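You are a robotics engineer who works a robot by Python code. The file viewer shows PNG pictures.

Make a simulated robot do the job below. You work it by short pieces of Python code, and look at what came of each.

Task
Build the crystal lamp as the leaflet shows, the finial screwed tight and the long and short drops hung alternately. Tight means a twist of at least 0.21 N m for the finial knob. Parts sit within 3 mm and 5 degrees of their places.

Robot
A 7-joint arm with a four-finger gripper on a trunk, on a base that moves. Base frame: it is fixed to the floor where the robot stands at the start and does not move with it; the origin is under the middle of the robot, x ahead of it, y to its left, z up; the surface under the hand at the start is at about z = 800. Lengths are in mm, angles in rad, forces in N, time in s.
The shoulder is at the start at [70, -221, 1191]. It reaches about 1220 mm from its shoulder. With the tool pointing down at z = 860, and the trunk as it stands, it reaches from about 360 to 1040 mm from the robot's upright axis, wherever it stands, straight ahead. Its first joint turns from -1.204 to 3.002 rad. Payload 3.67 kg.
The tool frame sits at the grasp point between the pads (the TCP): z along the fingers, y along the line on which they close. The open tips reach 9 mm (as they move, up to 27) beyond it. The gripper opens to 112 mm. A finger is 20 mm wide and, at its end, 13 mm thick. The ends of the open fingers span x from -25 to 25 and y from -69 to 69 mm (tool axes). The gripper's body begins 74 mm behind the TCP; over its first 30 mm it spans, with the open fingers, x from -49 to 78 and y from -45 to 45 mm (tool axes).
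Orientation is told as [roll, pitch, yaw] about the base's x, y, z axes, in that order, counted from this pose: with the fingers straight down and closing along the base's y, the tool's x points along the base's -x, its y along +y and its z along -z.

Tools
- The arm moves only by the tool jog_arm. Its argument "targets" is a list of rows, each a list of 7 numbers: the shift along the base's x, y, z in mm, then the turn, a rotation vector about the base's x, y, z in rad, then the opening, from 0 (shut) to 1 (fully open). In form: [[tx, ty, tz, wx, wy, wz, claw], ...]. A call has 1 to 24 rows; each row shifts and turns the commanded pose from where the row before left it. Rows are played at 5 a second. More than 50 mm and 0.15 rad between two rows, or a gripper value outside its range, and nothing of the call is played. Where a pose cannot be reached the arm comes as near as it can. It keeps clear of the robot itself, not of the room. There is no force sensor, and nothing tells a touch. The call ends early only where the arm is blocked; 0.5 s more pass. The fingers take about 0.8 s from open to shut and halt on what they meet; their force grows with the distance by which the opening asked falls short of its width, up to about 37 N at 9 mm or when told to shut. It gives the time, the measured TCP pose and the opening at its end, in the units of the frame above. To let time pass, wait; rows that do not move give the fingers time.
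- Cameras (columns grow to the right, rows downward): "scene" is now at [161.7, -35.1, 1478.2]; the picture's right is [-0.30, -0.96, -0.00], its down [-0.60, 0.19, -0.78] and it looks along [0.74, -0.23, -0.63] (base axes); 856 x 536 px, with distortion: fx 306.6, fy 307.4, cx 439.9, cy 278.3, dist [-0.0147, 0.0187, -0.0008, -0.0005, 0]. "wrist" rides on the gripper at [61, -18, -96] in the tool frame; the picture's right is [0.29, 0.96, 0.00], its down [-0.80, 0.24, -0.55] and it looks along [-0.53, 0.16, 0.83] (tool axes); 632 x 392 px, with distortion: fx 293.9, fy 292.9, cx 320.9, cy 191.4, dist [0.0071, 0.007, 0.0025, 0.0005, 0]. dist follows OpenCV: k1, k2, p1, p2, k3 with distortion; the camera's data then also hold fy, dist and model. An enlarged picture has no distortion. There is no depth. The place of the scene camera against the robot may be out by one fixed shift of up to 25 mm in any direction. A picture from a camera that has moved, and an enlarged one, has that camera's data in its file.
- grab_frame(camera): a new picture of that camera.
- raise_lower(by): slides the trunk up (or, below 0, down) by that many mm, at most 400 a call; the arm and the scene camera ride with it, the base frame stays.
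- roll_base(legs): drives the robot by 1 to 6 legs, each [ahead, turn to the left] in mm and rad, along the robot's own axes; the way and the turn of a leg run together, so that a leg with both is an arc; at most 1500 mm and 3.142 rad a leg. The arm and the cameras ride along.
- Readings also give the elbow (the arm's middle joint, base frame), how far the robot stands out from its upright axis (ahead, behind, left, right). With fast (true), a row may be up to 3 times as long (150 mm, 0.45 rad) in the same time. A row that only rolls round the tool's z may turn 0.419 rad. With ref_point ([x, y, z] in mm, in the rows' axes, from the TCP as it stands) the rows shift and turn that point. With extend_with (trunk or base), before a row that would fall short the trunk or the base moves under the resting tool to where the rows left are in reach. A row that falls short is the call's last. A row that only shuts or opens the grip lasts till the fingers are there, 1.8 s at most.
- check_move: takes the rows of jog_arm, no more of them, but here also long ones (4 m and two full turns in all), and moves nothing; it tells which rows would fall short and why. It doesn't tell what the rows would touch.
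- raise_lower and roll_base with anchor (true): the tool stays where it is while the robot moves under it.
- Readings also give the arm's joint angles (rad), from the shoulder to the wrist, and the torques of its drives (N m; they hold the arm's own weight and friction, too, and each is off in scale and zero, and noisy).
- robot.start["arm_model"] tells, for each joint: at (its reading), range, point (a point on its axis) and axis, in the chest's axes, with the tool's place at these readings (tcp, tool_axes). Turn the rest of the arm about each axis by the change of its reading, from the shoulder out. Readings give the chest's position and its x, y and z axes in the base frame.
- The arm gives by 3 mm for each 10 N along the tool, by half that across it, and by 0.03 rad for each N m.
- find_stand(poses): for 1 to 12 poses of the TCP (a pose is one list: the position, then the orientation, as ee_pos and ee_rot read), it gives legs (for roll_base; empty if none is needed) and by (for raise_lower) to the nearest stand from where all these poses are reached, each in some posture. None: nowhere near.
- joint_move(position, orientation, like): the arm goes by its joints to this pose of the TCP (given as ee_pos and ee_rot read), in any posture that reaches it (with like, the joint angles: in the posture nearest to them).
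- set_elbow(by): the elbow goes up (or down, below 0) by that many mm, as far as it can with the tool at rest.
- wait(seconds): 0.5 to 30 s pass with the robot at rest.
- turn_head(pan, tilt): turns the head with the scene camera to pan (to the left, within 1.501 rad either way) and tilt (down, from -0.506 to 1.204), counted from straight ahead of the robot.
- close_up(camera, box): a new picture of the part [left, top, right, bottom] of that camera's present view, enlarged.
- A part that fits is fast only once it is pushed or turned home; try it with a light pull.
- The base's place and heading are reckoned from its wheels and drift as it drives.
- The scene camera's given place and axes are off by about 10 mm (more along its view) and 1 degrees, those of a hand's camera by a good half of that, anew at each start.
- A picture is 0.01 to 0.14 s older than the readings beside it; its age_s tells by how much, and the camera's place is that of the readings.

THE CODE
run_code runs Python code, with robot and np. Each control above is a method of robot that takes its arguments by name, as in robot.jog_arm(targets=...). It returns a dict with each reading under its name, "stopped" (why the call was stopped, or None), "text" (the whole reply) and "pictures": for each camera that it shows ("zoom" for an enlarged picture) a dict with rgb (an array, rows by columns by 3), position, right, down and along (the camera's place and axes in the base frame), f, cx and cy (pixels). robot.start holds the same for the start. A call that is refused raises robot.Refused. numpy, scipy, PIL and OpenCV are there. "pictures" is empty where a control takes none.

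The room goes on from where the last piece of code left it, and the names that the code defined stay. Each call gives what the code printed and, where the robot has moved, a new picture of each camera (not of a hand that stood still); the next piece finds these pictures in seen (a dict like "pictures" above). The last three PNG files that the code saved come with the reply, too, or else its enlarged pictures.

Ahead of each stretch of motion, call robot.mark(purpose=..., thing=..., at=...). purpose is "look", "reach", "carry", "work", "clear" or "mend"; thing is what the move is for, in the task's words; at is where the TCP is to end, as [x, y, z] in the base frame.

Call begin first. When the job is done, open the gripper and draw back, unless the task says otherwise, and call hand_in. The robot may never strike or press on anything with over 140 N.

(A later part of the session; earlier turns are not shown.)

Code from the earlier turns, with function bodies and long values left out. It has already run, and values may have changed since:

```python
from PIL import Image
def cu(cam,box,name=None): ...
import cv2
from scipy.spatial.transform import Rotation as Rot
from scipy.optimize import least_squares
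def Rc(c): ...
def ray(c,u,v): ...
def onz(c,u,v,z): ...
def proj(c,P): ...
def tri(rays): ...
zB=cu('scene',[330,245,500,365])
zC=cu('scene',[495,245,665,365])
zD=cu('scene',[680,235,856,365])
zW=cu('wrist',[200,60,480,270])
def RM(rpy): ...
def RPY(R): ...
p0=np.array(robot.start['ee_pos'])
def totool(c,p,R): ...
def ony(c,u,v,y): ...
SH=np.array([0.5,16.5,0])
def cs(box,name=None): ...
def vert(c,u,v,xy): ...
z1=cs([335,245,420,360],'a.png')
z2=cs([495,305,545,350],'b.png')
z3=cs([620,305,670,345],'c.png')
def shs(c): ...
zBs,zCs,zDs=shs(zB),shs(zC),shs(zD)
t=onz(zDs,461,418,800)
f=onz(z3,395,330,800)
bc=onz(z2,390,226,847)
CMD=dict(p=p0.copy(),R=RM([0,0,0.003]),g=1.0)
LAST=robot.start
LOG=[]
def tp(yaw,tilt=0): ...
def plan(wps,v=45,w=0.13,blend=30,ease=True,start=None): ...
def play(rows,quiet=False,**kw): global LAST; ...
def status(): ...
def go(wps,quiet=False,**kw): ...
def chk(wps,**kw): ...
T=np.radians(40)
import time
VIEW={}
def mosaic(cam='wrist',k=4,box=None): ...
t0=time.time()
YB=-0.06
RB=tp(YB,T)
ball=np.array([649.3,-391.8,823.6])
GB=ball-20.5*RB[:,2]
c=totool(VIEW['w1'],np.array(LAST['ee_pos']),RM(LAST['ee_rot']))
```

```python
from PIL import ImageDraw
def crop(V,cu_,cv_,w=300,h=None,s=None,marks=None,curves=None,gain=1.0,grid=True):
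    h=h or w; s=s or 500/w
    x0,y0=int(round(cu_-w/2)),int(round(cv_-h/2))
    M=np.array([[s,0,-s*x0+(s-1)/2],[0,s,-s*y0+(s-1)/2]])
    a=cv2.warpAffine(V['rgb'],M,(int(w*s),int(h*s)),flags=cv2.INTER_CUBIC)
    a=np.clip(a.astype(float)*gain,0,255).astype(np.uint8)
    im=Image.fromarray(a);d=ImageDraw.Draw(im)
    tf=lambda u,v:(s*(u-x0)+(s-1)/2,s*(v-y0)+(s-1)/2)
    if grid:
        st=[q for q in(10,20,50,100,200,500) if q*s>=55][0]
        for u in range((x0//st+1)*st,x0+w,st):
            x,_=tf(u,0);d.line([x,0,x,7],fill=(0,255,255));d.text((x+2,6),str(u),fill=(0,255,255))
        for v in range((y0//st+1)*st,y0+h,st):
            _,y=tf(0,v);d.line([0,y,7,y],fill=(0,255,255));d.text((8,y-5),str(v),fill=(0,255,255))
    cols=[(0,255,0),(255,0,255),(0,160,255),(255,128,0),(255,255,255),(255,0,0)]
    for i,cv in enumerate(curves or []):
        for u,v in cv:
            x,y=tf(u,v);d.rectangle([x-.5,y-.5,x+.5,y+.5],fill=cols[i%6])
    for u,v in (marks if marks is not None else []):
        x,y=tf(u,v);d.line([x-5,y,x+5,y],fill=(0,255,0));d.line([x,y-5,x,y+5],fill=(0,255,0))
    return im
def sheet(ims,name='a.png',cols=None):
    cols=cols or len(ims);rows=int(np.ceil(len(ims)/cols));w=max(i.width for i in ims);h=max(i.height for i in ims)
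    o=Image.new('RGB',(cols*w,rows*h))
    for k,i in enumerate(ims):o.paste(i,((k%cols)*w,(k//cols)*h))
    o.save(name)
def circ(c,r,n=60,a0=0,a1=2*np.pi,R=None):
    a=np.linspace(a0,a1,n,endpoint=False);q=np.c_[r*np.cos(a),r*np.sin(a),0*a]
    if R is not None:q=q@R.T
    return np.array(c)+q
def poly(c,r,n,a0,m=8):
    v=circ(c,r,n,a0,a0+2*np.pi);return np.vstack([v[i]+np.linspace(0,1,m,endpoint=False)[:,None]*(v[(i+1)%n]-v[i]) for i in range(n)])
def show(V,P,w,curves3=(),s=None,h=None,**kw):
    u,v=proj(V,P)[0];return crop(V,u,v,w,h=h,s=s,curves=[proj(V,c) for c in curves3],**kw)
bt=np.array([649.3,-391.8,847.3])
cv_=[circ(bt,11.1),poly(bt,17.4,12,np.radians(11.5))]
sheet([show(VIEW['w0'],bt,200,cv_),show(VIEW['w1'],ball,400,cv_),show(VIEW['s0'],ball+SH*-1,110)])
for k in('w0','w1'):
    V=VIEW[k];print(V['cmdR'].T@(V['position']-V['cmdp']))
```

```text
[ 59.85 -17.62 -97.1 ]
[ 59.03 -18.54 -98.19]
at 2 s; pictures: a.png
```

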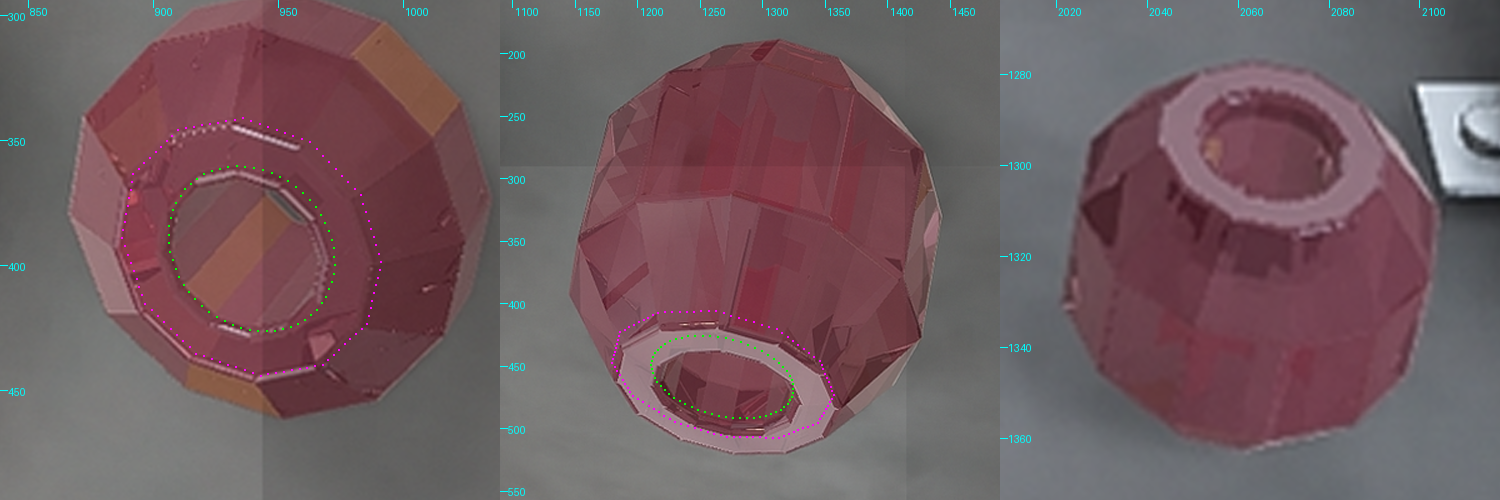

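```python
print(tri([ray(VIEW['w0'],938.5,395),ray(VIEW['w1'],1271,470)]))
go([(GB-40*RB[:,2],RB,0.62)])
VIEW['w2']=mosaic()
def camtool(V):
    print('cam in cmd frame',V['cmdR'].T@(V['position']-V['cmdp']),'in read frame',RM(V['ee_rot']).T@(V['position']-V['ee_pos']))
camtool(VIEW['w2'])
Image.fromarray(VIEW['w2']['rgb']).resize((1264,784),Image.LANCZOS).save('a.png')
```

```text
(array([ 648.86, -391.18,  849.66]), [0.41540523244444805, 0.41540523244434613])
t 3.7 pos [609.6, -390.2, 869.7] cmd [ 610.48 -389.47  869.95] err [-0.88 -0.73 -0.25] roterr [0.0, 0.0001, -0.005] w 70.2
  q [2.354, 0.246, -0.279, 2.349, -0.328, 0.731, 0.031] tau [33.58, -11.17, -2.35, -2.77, -0.61, 1.12, -0.09] chest [0.1, -0.9, 1191.3]
cam in cmd frame [ 60.44 -17.99 -97.39] in read frame [ 59.59 -17.75 -96.97]
at 4 s; pictures: scene, wrist, a.png
```

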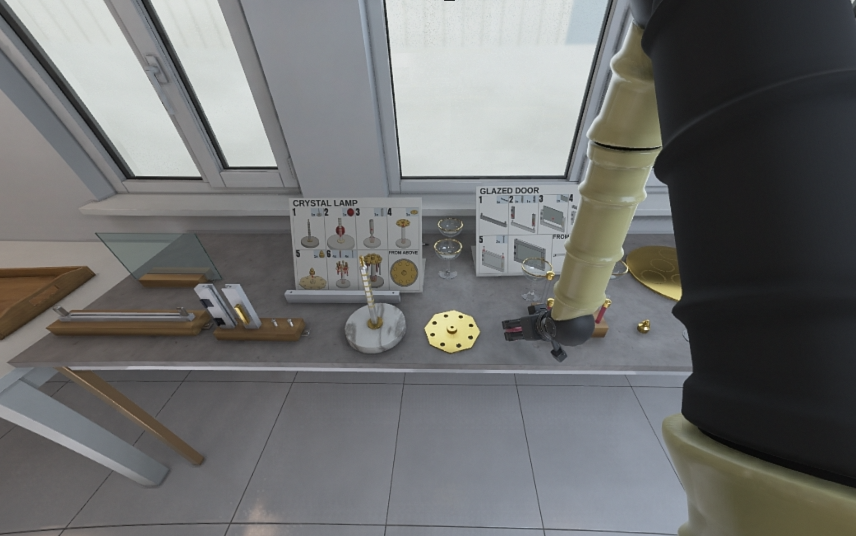

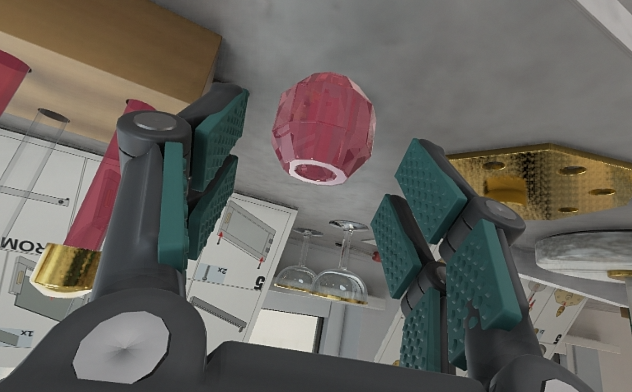

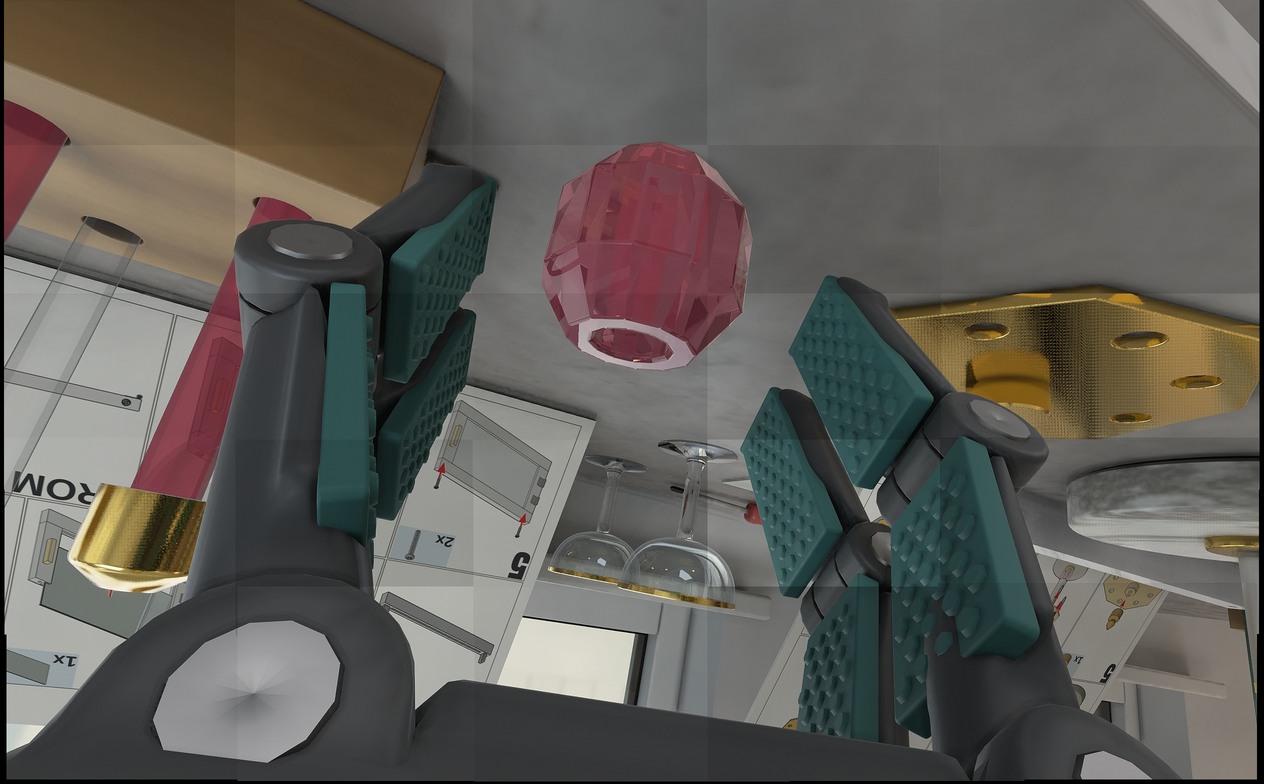

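```python
PC=np.array([718.2,-228,804.])
pts={'rackb':[626,-450,800],'rackt':[626.5,-450,837],'screw':[677,-441,805],'hub':[718.2,-228,817],'hA':[659.7,-228.8,804],'hB':[677.4,-270,804],'hC':[676.2,-187,804],'hD':[717.4,-169.7,804],'ballt':[649,-391.3,849]}
ims=[]
for k in('w0','w1','w2'):
    for n in('rackb','rackt','screw','hub','hA','hB','hC','ballt'):
        w={'w0':80,'w1':130,'w2':130}[k]*(2 if n=='ballt' and k!='w0' else 1)
        ims.append(show(VIEW[k],pts[n],w,s=240/w,gain=1.3))
sheet([ims[j*8+i] for j in range(3) for i in range(4)],'a.png',4)
sheet([ims[j*8+i] for j in range(3) for i in range(4,8)],'b.png',4)
V=VIEW['w2'];sheet([crop(V,890,560,560,h=1000,s=0.9,gain=1.4),crop(V,1670,870,560,h=1000,s=0.9,gain=1.4)],'c.png')
```

```text
at 4 s; pictures: a.png, b.png, c.png
```

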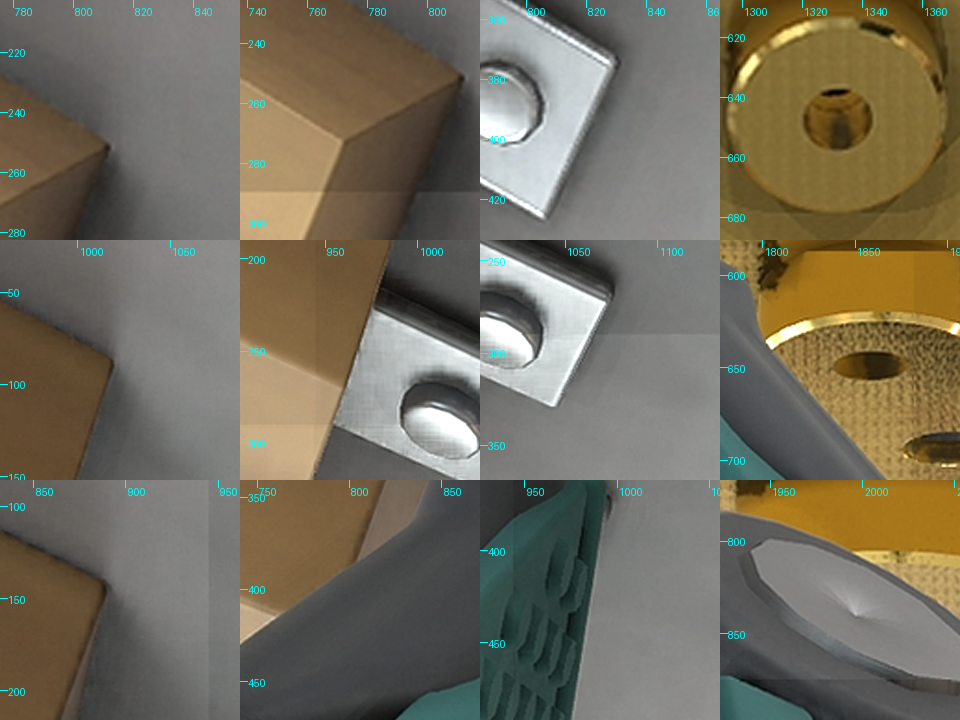

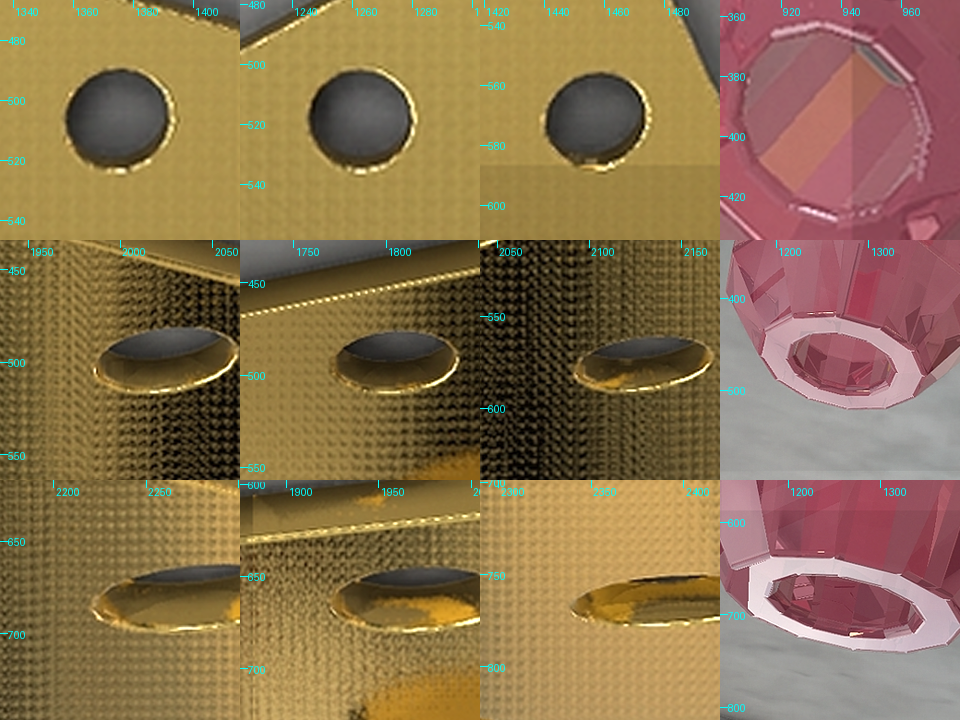

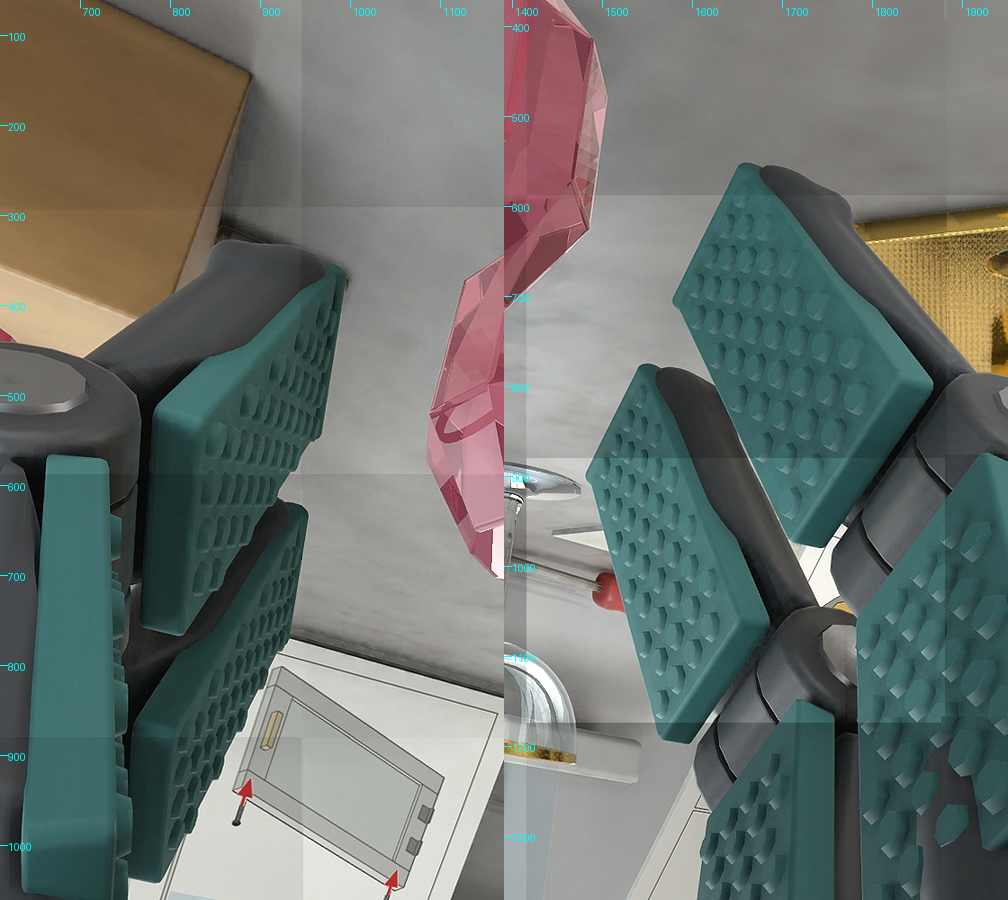

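```python
_crop=crop
def crop(V,cu_,cv_,w=300,h=None,s=None,**kw):
    h=h or w; s=s or 500/w
    im=_crop(V,cu_,cv_,w,h,s,**kw); im.meta=([k for k in VIEW if VIEW[k] is V or VIEW[k]['rgb'] is V['rgb']][0],int(round(cu_-w/2)),int(round(cv_-h/2)),s); return im
SHEETS={}
def sheet(ims,name='a.png',cols=None,save=True):
    cols=cols or len(ims);rows=int(np.ceil(len(ims)/cols));w=max(i.width for i in ims);h=max(i.height for i in ims)
    o=Image.new('RGB',(cols*w,rows*h))
    for k,i in enumerate(ims):o.paste(i,((k%cols)*w,(k//cols)*h))
    SHEETS[name[0]]=(w,h,cols,[getattr(i,'meta',None) for i in ims])
    if save:o.save(name)
def pk(n,X,Y):
    w,h,cols,m=SHEETS[n];k,x0,y0,s=m[int(Y//h)*cols+int(X//w)]
    return k,(X%w-(s-1)/2)/s+x0,(Y%h-(s-1)/2)/s+y0
ims=[]
for k in('w0','w1','w2'):
    for n in('rackb','rackt','screw','hub','hA','hB','hC','ballt'):
        w={'w0':80,'w1':130,'w2':130}[k]*(2 if n=='ballt' and k!='w0' else 1)
        ims.append(show(VIEW[k],pts[n],w,s=240/w))
sheet([ims[j*8+i] for j in range(3) for i in range(4)],'a.png',4,False)
sheet([ims[j*8+i] for j in range(3) for i in range(4,8)],'b.png',4,False)
V=VIEW['w2'];sheet([crop(V,890,560,560,h=1000,s=0.9),crop(V,1670,870,560,h=1000,s=0.9)],'c.png',save=False)
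OBS=[]
def ob(n,sh_,*xy):
    for X,Y in xy: OBS.append((n,*pk(sh_,X,Y)))
ob('rackb','a',(108,147),(113,362),(106,586));ob('rackt','a',(343,141),(345,388),(281,616));ob('brk','a',(545,218),(555,405));ob('hub','a',(837,120),(869,366))
ob('hA','b',(119,120),(166,360));ob('hB','b',(362,121),(396,361));ob('hC','b',(597,120),(643,363));ob('ballt','b',(838,121),(842,362),(855,604))
OBS+=[('hA','w2',2280,681),('hB','w2',1974,662),('hC','w2',2392,764)]
PAD=[(1,1,'to',(742,164)),(1,1,'ti',(673,300)),(1,1,'bi',(792,541)),(1,1,'bo',(897,383)),(-1,1,'ti',(642,366)),(-1,1,'to',(586,475)),(-1,1,'bo',(664,738)),(-1,1,'bi',(740,618)),
(1,-1,'to',(345,272)),(1,-1,'ti',(320,436)),(1,-1,'bi',(187,628)),(1,-1,'bo',(200,415)),(-1,-1,'ti',(307,510)),(-1,-1,'to',(293,638)),(-1,-1,'bo',(163,878)),(-1,-1,'bi',(170,728))]
PAD=[(a,b,c,pk('c',*d)[1:]) for a,b,c,d in PAD]
# nominal mount (as reported)
def mount():
    ps=[];rs=[]
    for k,V in VIEW.items():
        if V['cam']=='wrist':
            R=RM(V['ee_rot']);ps.append(R.T@(V['position']-V['ee_pos']));rs.append(R.T@Rc(V).T)
    return np.mean(ps,0),Rot.from_matrix(np.array(rs)).mean().as_matrix()
MP,MR=mount();print(MP)
CAL=np.zeros(6);DV={}
def cam(k,cal=None,dv=None):
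    V=VIEW[k];c=dict(V)
    if V['cam']!='wrist':
        c['position']=V['position']+SH;return c
    cal=CAL if cal is None else cal; dv=DV.get(k,np.zeros(6)) if dv is None else dv
    R=Rc(V).T;c['position']=V['position']+R@cal[:3]+dv[:3];R=Rot.from_rotvec(dv[3:]).as_matrix()@R@Rot.from_rotvec(cal[3:]).as_matrix()
    c['right'],c['down'],c['along']=R.T;return c
def camT(cal=None,k=4):
    cal=CAL if cal is None else cal
    R=MR@Rot.from_rotvec(cal[3:]).as_matrix();V=VIEW['w0']
    return dict(position=MP+MR@cal[:3],right=R[:,0],down=R[:,1],along=R[:,2],f=V['f'],cx=V['cx'],cy=V['cy'])
def pj(c,P):
    q=(np.atleast_2d(P)-c['position'])@np.array([c['right'],c['down'],c['along']]).T
    return np.c_[c['f']*q[:,0]/q[:,2]+c['cx'],c['f']*q[:,1]/q[:,2]+c['cy']]
PT={}
def BA(sp=0.4,sr=0.001,verbose=True):
    global CAL,PADP
    names=[n for n in dict.fromkeys(o[0] for o in OBS) if sum(o[0]==n for o in OBS)>1];ks=list(dict.fromkeys(o[1] for o in OBS if VIEW[o[1]]['cam']=='wrist'))
    ob_=[o for o in OBS if o[0] in names and o[1] in ks]
    X0=[tri([ray(cam(o[1]),*o[2:4]) for o in ob_ if o[0]==n])[0] for n in names]
    def un(x):return x[:6],x[6:13],x[13:13+6*len(ks)].reshape(-1,6),x[13+6*len(ks):].reshape(-1,3)
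    def res(x,det=False):
        cal,pp,dv,X=un(x);cs_={k:cam(k,cal,dv[i]) for i,k in enumerate(ks)}
        r1=np.array([pj(cs_[o[1]],X[names.index(o[0])])[0]-o[2:4] for o in ob_])
        ct=camT(cal);D={'to':(pp[0],pp[4]),'ti':(pp[1],pp[4]),'bo':(pp[2],pp[5]),'bi':(pp[3],pp[5])}
        r2=np.array([pj(ct,[a*D[c][0],b*pp[6],D[c][1]])[0]-uv for a,b,c,uv in PAD])
        if det:return r1,r2
        return np.r_[r1.ravel()/1.0,r2.ravel()/5,cal[:3]/4,cal[3:]/0.008,(dv[:,:3]/sp).ravel(),(dv[:,3:]/sr).ravel(),(pp[2]-25)/0.7,(pp[6]-35.3)/0.7]
    x=least_squares(res,np.r_[CAL,24,6,25,5,22,-24,35,np.zeros(6*len(ks)),np.ravel(X0)],x_scale='jac',loss='soft_l1',f_scale=2).x
    CAL,PADP,dv,X=un(x)
    for i,k in enumerate(ks):DV[k]=dv[i]
    for n,p in zip(names,X):PT[n]=p
    r1,r2=res(x,True)
    if verbose:
        print('cal',CAL[:3],np.degrees(CAL[3:]),'pad',PADP,'rms',r1.std().round(2),r2.std().round(2),'camT',camT()['position'])
        for k in ks:print(' ',k,DV[k][:3],np.degrees(DV[k][3:]))
        for n in names:print(' ',n,PT[n],np.abs(r1[[o[0]==n for o in ob_]]).max().round(1))
BA()
```

```text
[ 60.24 -17.64 -97.37]
cal [-0.07  1.32  0.09] [1.34 0.4  0.26] pad [ 24.56   5.13  24.21   5.35  21.09 -24.51  36.24] rms 2.27 5.71 camT [ 59.12 -17.38 -98.02]
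  w0 [-0.02  0.04  0.08] [ 0.02 -0.01 -0.03]
  w1 [ 0.36 -0.05 -0.22] [-0.02 -0.02 -0.04]
  w2 [-0.34  0.01  0.14] [0.   0.03 0.09]
  rackb [ 618.06 -448.32  802.07] 2.1
  rackt [ 618.31 -449.83  841.21] 9.1
  brk [ 680.98 -445.53  802.88] 0.2
  hub [ 706.78 -228.39  816.57] 0.1
  hA [ 648.69 -228.68  805.03] 0.5
  hB [ 665.92 -269.35  804.81] 0.3
  hC [ 665.6  -187.5   804.29] 0.9
  ballt [ 638.73 -389.51  850.41] 6.0
at 4 s; pictures: none, as the robot has not moved
```

```python
OBS=[o for o in OBS if not(o[1]=='w2' and o[0] in('rackt','ballt'))]
OBS.append(('ballt','w2',1260,690))
sheet([crop(VIEW['w0'],1335,615,420,s=1.2,gain=1.3),crop(VIEW['w0'],1300,1180,420,s=1.2,gain=1.3),crop(VIEW['w0'],780,1000,420,s=1.2,gain=1.3)],'a.png')
sheet([crop(VIEW['w1'],1890,570,720,h=340,s=2,gain=1.3),crop(VIEW['w2'],2160,730,720,h=340,s=2,gain=1.3)],'b.png',1)
sheet([crop(VIEW['w1'],1150,1000,720,h=760,s=1,gain=1.3),crop(VIEW['w2'],1150,1100,720,h=760,s=1,gain=1.3)],'c.png')
```

```text
at 4 s; pictures: a.png, b.png, c.png
```

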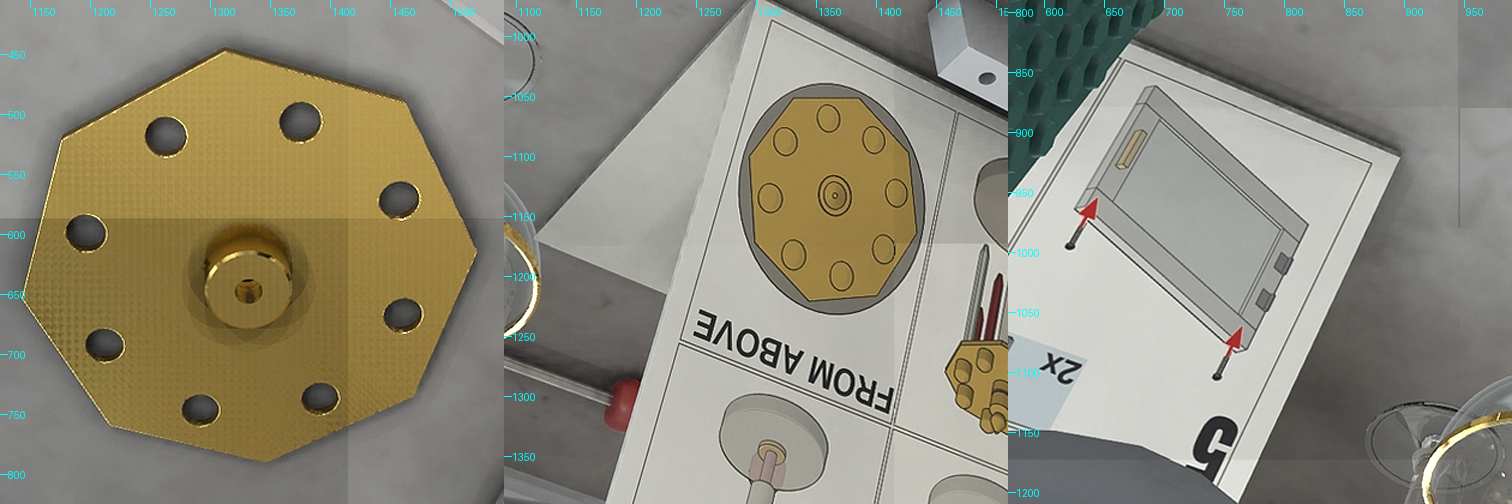

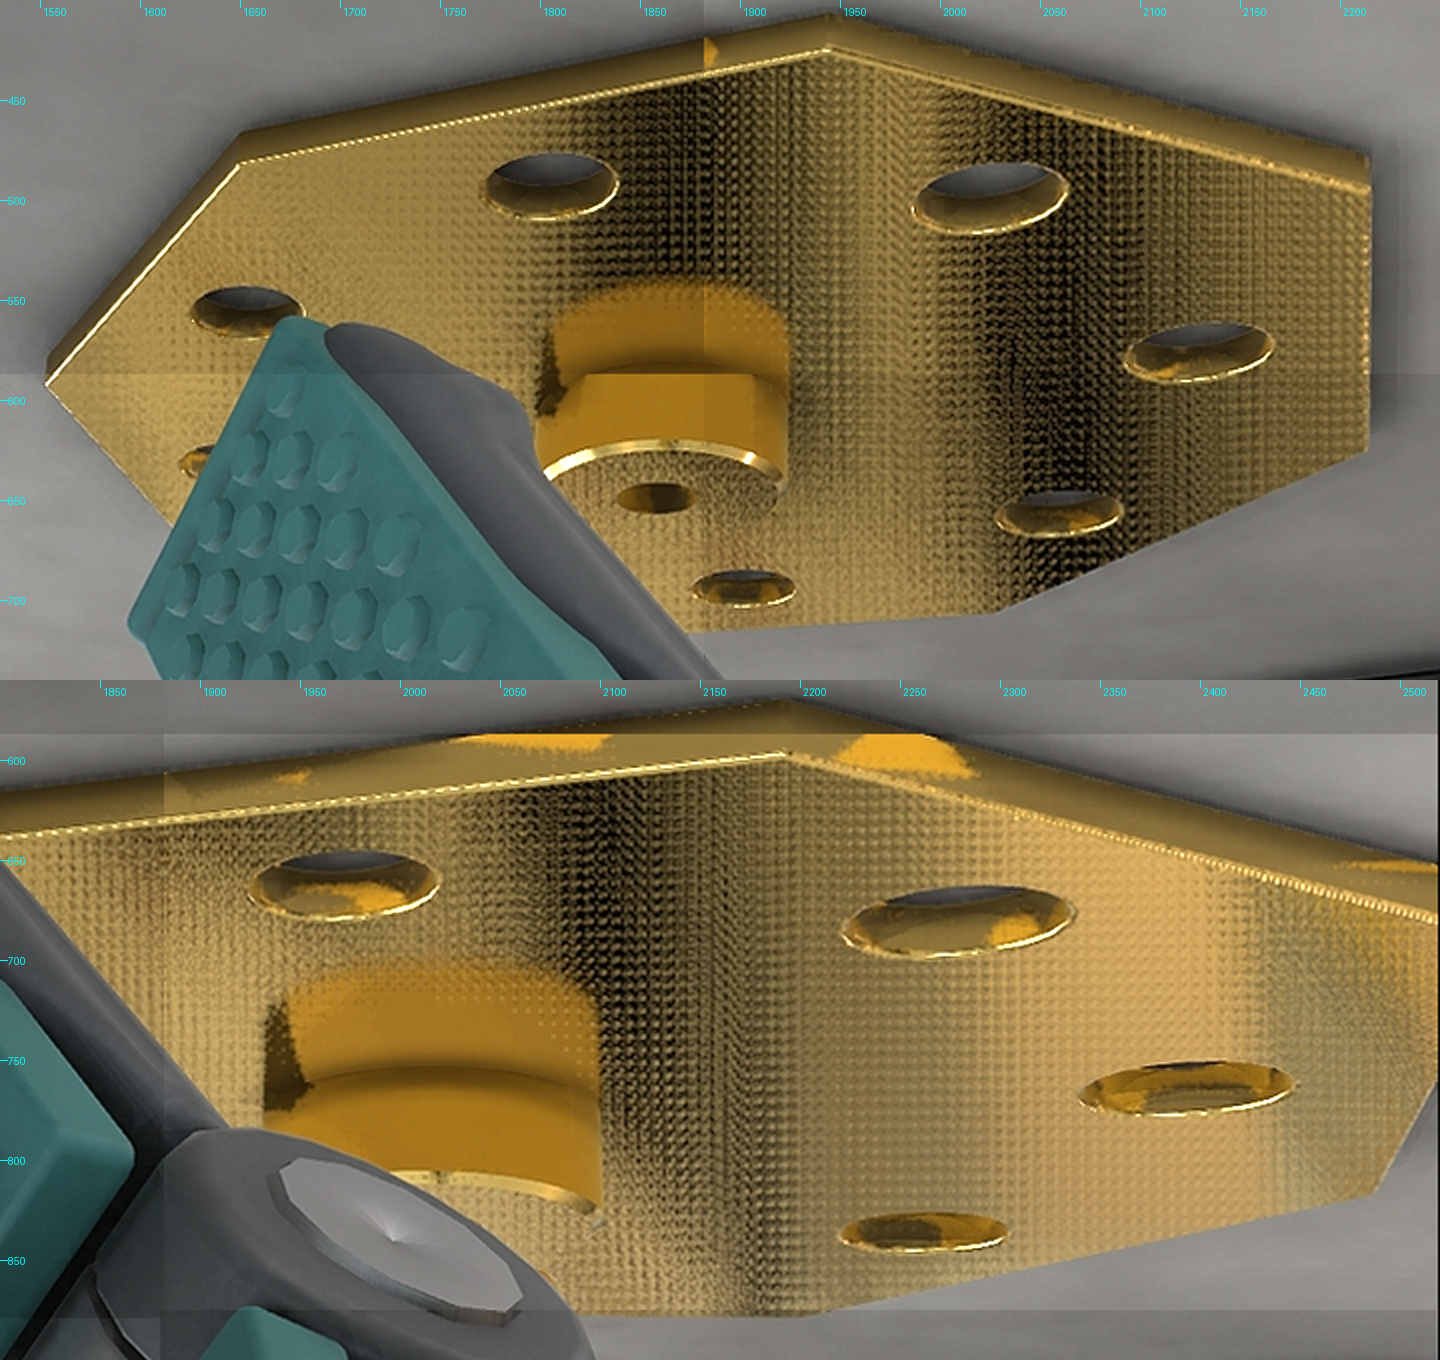

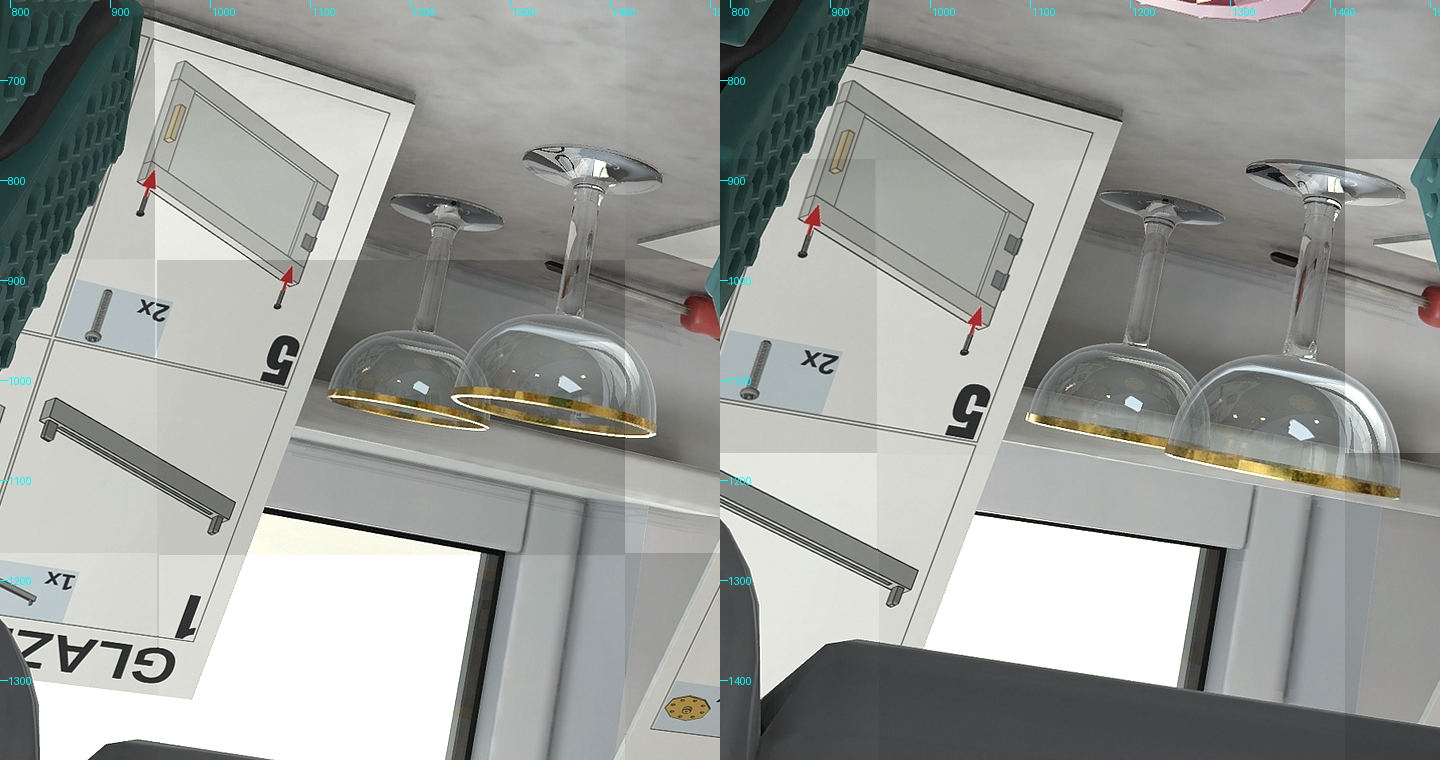

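```python
OBS=[o for o in OBS if not(o[0] in('hA','hB','hC') and o[1]=='w2')]
for n,xy in dict(hD=(404,315),hE=(321,398),hF=(200,410),hG=(105,345),hH=(86,233),lf=(1371,163),ls1=(1070,246),ls2=(1217,376),stand=(538,238)).items():ob(n,'a',xy)
ob('hH','b',(248,312));ob('hD','b',(1060,513),(924,1232));ob('hE','b',(745,588));ob('hB','b',(345,886));ob('hA','b',(959,922));ob('hC','b',(1188,1088))
ob('lf','c',(389,113),(1092,133));ob('ls1','c',(140,213),(802,254));ob('ls2','c',(277,306),(964,352));ob('stand','c',(638,242),(1374,242))
HN=['hA','hB','hH','hG','hF','hE','hD','hC']
def ringres(P,cen=None):
    P=np.array(P);c=P.mean(0);z=(P[:,0]-c[0])+1j*(P[:,1]-c[1]);e=np.exp(1j*np.arange(8)*np.pi/4)
    if np.imag(z[1]/z[0])<0:e=e.conj()
    a=(z/e).mean();d=z-a*e;r=np.r_[d.real,d.imag,P[:,2]-c[2]]/0.05
    if cen is not None:r=np.r_[r,(cen[:2]-c[:2])/0.05]
    return r
CON=[lambda p:ringres([p[n] for n in HN],p['hub']),lambda p:(p['rackb'][:2]-p['rackt'][:2])/0.3]
INIT={'hF':[750,-269,804],'hG':[710,-287,804]}
def BA(sp=0.5,sr=0.001,verbose=True,spad=6,only=None):
    global CAL,PADP
    names=[n for n in dict.fromkeys(o[0] for o in OBS) if sum(o[0]==n for o in OBS)>1 or n in INIT];ks=list(dict.fromkeys(o[1] for o in OBS if VIEW[o[1]]['cam']=='wrist'))
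    ob_=[o for o in OBS if o[0] in names and o[1] in ks]
    X0=[PT[n] if n in PT else INIT[n] if n in INIT else tri([ray(cam(o[1]),*o[2:4]) for o in ob_ if o[0]==n])[0] for n in names]
    ki=np.array([ks.index(o[1]) for o in ob_]);ni=np.array([names.index(o[0]) for o in ob_]);UV=np.array([o[2:4] for o in ob_]);sg=np.array([o[4] if len(o)>4 else 1. for o in ob_])
    Rv=np.array([Rc(VIEW[k]).T for k in ks]);Pv=np.array([VIEW[k]['position'] for k in ks]);F=np.array([[VIEW[k]['f'],VIEW[k]['cx'],VIEW[k]['cy']] for k in ks])
    def un(x):return x[:6],x[6:13],x[13:13+6*len(ks)].reshape(-1,6),x[13+6*len(ks):].reshape(-1,3)
    def res(x,det=False):
        cal,pp,dv,X=un(x)
        Pc=Pv+Rv@cal[:3]+dv[:,:3];Rr=Rot.from_rotvec(dv[:,3:]).as_matrix()@Rv@Rot.from_rotvec(cal[3:]).as_matrix()
        q=np.einsum('nji,nj->ni',Rr[ki],X[ni]-Pc[ki]);r1=F[ki,:1]*q[:,:2]/q[:,2:]+F[ki,1:]-UV
        ct=camT(cal);D={'to':(pp[0],pp[4]),'ti':(pp[1],pp[4]),'bo':(pp[2],pp[5]),'bi':(pp[3],pp[5])}
        r2=pj(ct,np.array([[a*D[c][0],b*pp[6],D[c][1]] for a,b,c,uv in PAD]))-np.array([p[3] for p in PAD])
        if det:return r1,r2
        pd=dict(zip(names,X))
        return np.concatenate([(r1/sg[:,None]).ravel(),r2.ravel()/spad,cal[:3]/4,cal[3:]/0.008,(dv[:,:3]/sp).ravel(),(dv[:,3:]/sr).ravel(),[(pp[2]-25)/0.7,(pp[6]-35.3)/0.7]]+[np.ravel(c(pd)) for c in CON])
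    x=least_squares(res,np.r_[CAL,24,6,25,5,22,-24,35,np.ravel([DV.get(k,np.zeros(6)) for k in ks]),np.ravel(X0)],x_scale='jac',loss='soft_l1',f_scale=2,max_nfev=60).x
    CAL,PADP,dv,X=un(x)
    for i,k in enumerate(ks):DV[k]=dv[i]
    for n,p in zip(names,X):PT[n]=p
    r1,r2=res(x,True)
    if verbose:
        print('cal',CAL[:3],np.degrees(CAL[3:]),'pad',PADP,'rms',r1.std().round(2),r2.std().round(2),'camT',camT()['position'])
        for k in ks:print(' ',k,DV[k][:3],np.degrees(DV[k][3:]))
        for n in names:
            if only is None or n in only or np.abs(r1[[o[0]==n for o in ob_]]).max()>3:print(' ',n,PT[n],np.abs(r1[[o[0]==n for o in ob_]]).max().round(1))
BA()
```

```text
cal [ 0.41 -1.61  2.74] [0.67 0.17 0.38] pad [ 24.49   5.11  24.45   5.41  23.46 -21.39  36.16] rms 0.54 6.52 camT [ 60.18 -17.21 -94.19]
  w0 [-0.13  0.01  0.14] [ 0.01 -0.   -0.01]
  w1 [ 0.49 -0.11 -0.48] [-0.02  0.02 -0.01]
  w2 [-0.33  0.09  0.31] [ 0.03 -0.02  0.02]
  rackb [ 621.4  -448.3   799.74] 0.8
  rackt [ 621.32 -448.22  839.4 ] 0.5
  brk [ 684.29 -445.39  801.68] 0.3
  hub [ 710.32 -228.28  816.13] 1.1
  hA [ 652.47 -228.65  803.82] 0.6
  hB [ 669.69 -269.44  803.81] 0.5
  hC [ 669.13 -187.64  803.8 ] 0.8
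  ballt [ 642.09 -390.57  848.87] 2.9
  hD [ 709.92 -170.42  803.8 ] 0.7
  hE [ 750.93 -187.08  803.8 ] 0.5
  hF [ 768.16 -227.88  803.81] 0.7
  hG [ 751.49 -268.89  803.81] 0.1
  hH [ 710.71 -286.11  803.81] 0.3
  lf [ 919.31 -394.27  810.3 ] 0.2
  ls1 [ 931.71 -483.1   870.88] 0.2
  ls2 [ 960.49 -422.54  892.05] 0.3
  stand [1077.12 -241.61  799.41] 2.0
at 4 s; pictures: none, as the robot has not moved
```

```python
ball=np.array([642.1,-390.6,824.5]);GB=ball-20*RB[:,2]
robot.mark(purpose='reach',thing='red crystal ball',at=GB.tolist())
rows=plan([(GB,RB,0.58)],v=15)
rows+=[[0,0,0,0,0,0,0.41]]
play(rows)
VIEW['w3']=mosaic();camtool(VIEW['w3'])
Image.fromarray(VIEW['w3']['rgb']).resize((1264,784),Image.LANCZOS).save('a.png')
cs([485,295,605,370],'b.png');
```

```text
t 5.5 pos [627.8, -390.9, 842.4] cmd [ 629.27 -389.83  839.82] err [-1.47 -1.07  2.58] roterr [0.0008, 0.0011, -0.0054] w 52.5
  q [2.281, 0.25, -0.251, 2.292, -0.312, 0.74, 0.033] tau [35.26, -11.06, -3.04, -2.76, -0.37, 1.18, -0.09] chest [0.3, -0.7, 1191.3]
cam in cmd frame [ 60.74 -17.11 -99.11] in read frame [ 61.36 -16.51 -96.12]
at 6 s; pictures: scene, wrist, a.png, b.png
```

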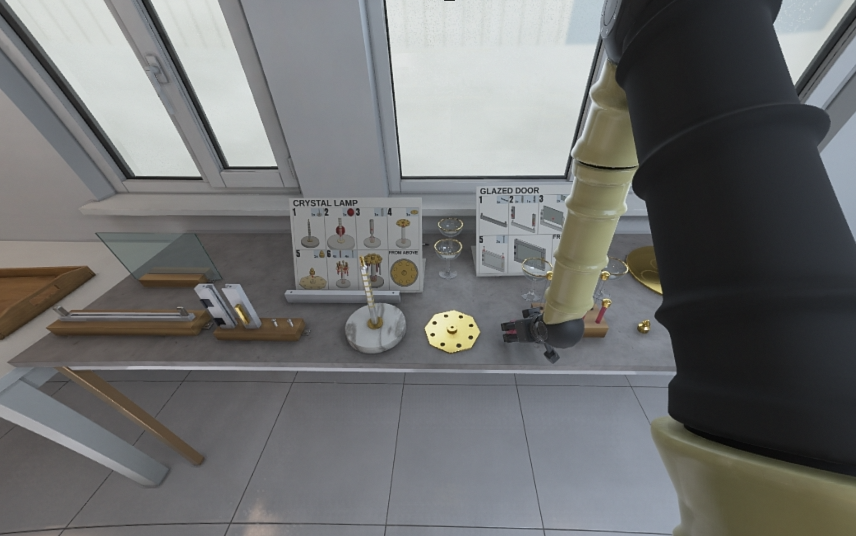

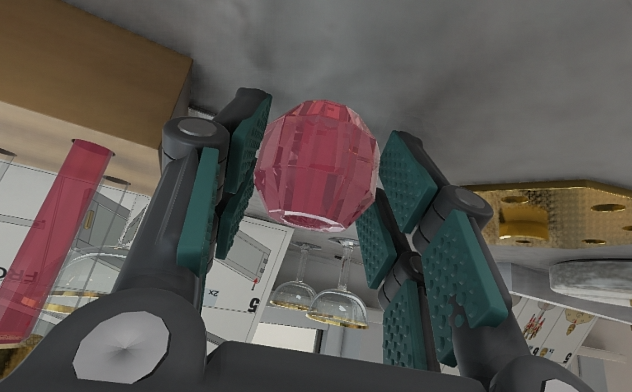

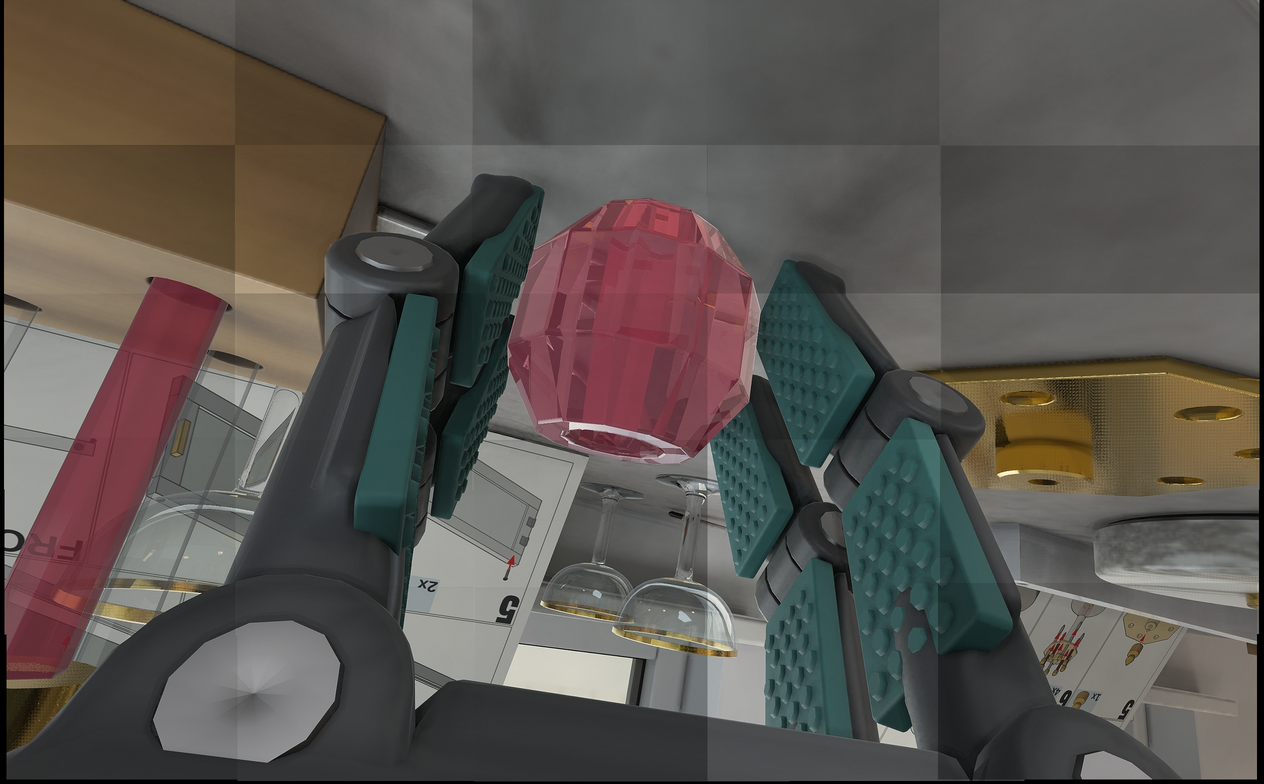

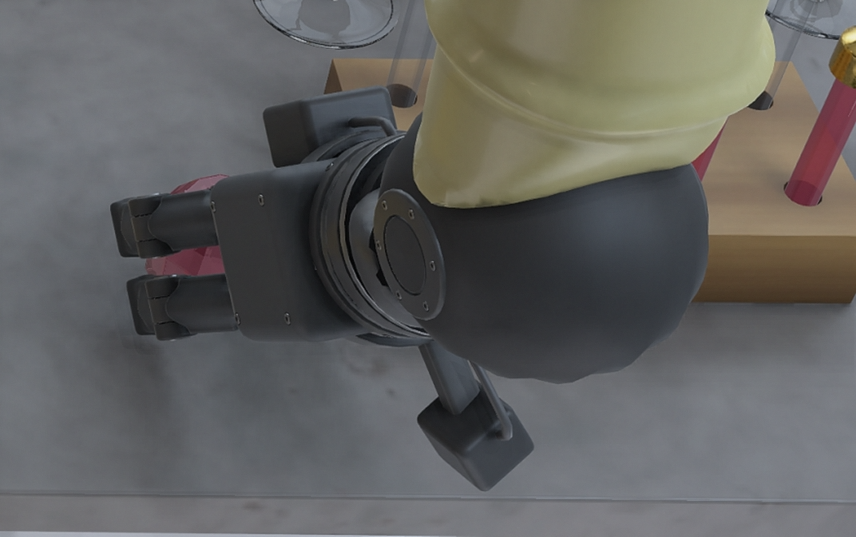

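```python
st=[777,-19,833]
sheet([show(cam('w0'),st,200,gain=1.3),show(cam('w1'),st,260,gain=1.3),show(cam('w1'),[777,-19,940],400,gain=1.2)],'a.png')
def fitring(c,n,X,Y): pass
V=VIEW['w3'];sheet([crop(V,1270,660,600,s=1.6,gain=1.2)],'b.png')
```

```text
at 6 s; pictures: a.png, b.png
```

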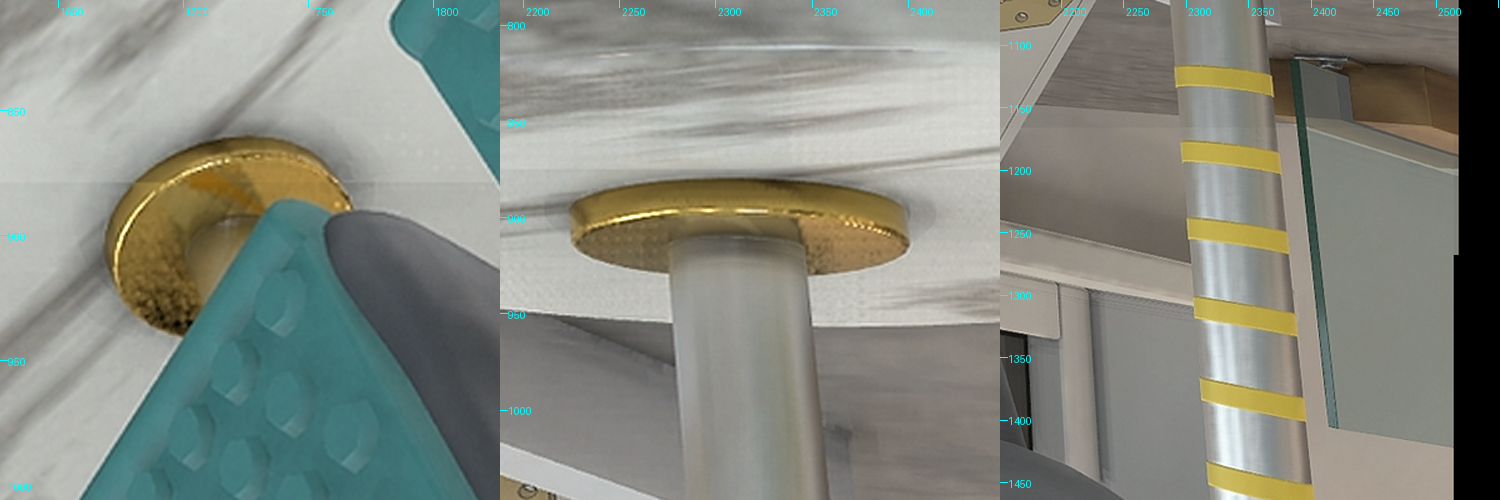

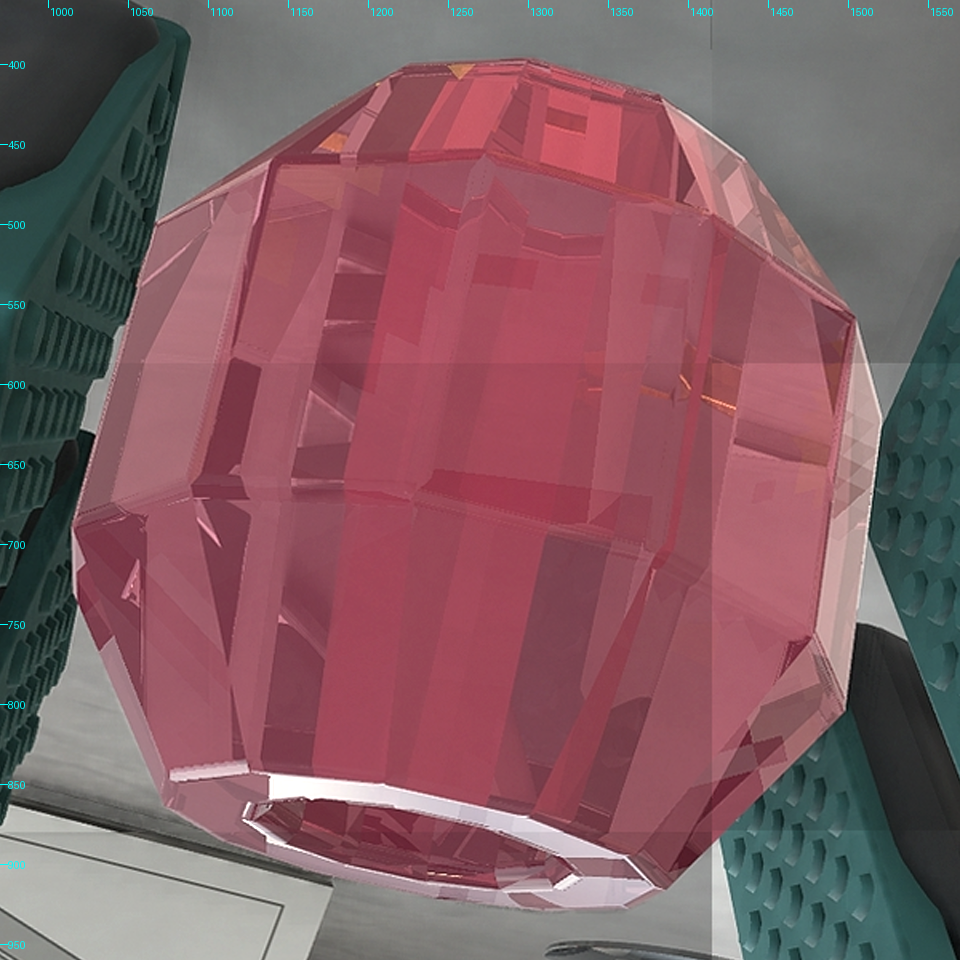

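```python
from scipy.spatial import ConvexHull
print('collar',tri([ray(cam(k),u,v) for k,u,v in(pk('a',232,246),pk('a',740,244))]))
def hulld(P2,pts):
    h=ConvexHull(P2);return (pts@h.equations[:,:2].T+h.equations[:,2]).max(1)
def redcont(k,P,rad=36):
    c=cam(k);u,v=pj(c,P)[0];r=rad*c['f']/np.linalg.norm(P-c['position'])*1.15
    a=cv2.GaussianBlur(VIEW[k]['rgb'],(0,0),0.8).astype(float);m=((a[...,0]-a[...,1])/(a[...,0]+a[...,1]+10)>0.05)&(a[...,2]>a[...,1]-4)
    yy,xx=np.mgrid[:m.shape[0],:m.shape[1]];m&=(xx-u)**2+(yy-v)**2<r*r
    m=cv2.morphologyEx(m.astype(np.uint8),cv2.MORPH_OPEN,np.ones((3,3),np.uint8))
    cn=max(cv2.findContours(m,cv2.RETR_EXTERNAL,cv2.CHAIN_APPROX_NONE)[0],key=cv2.contourArea)[:,0].astype(float)
    return cn[::3]
def ballv(c,rv,s):
    rm,rt,hh,hm=s;q=np.vstack([circ([0,0,z],r,12) for z,r in((-hh,rt),(-hm,rm),(hm,rm),(hh,rt))]);return c+q@(Rot.from_rotvec([rv[0],rv[1],0])*Rot.from_rotvec([0,0,rv[2]])).as_matrix().T
cn={k:redcont(k,ball) for k in('w0','w1','w2','w3')}
f=lambda x:np.concatenate([hulld(pj(cam(k),ballv(x[:3],[0,0,x[3]],x[4:])),cn[k])+0.5 for k in('w0','w1','w2')])
r=least_squares(f,[*ball,0.2,27,17,24.5,8.5],loss='cauchy',f_scale=2);print(r.x,np.median(np.abs(r.fun)));BS=r.x[4:];ball0=r.x[:4]
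def fitball(k,c0,ph,free=True):
    cc=redcont(k,c0);c=cam(k)
    f=lambda x:np.r_[hulld(pj(c,ballv(x[:3],x[3:],BS)),cc)+0.5,x[3:5]/(0.05 if free else 1e-5)]
    x=least_squares(f,[*c0,0,0,ph],loss='soft_l1',f_scale=3).x
    r=least_squares(f,x,loss='cauchy',f_scale=1.5);print(k,'ball',r.x[:3],'tilt deg',np.degrees(r.x[3:]),np.median(np.abs(r.fun)).round(2))
    return r.x,cc
x,cc=fitball('w3',ball,0.2);fitball('w3',ball,0.2,False)
def toolpose(k):
    c=cam(k);ct=camT();R=np.array([c['right'],c['down'],c['along']]).T@np.array([ct['right'],ct['down'],ct['along']]);return c['position']-R@ct['position'],R
p,R=toolpose('w3');print('tool',p,'ball in tool',R.T@(x[:3]-p))
sheet([crop(VIEW['w3'],1270,660,600,s=1,curves=[cc],marks=pj(cam('w3'),ballv(x[:3],x[3:],BS)))],'b.png')
```

```text
collar (array([776.72, -22.13, 832.62]), [0.5643502111906993, 0.5643502111907692])
[ 642.76 -390.65  824.03    0.21   27.01   17.48   24.57   10.88] 0.7142991773639551
w3 ball [ 642.83 -390.57  824.01] tilt deg [-0.33 -1.97 11.34] 0.82
w3 ball [ 642.83 -390.56  824.17] tilt deg [-0.   -0.   11.62] 1.34
tool [ 627.78 -389.53  840.68] ball in tool [-0.88 -0.13 22.47]
at 6 s; pictures: b.png
```

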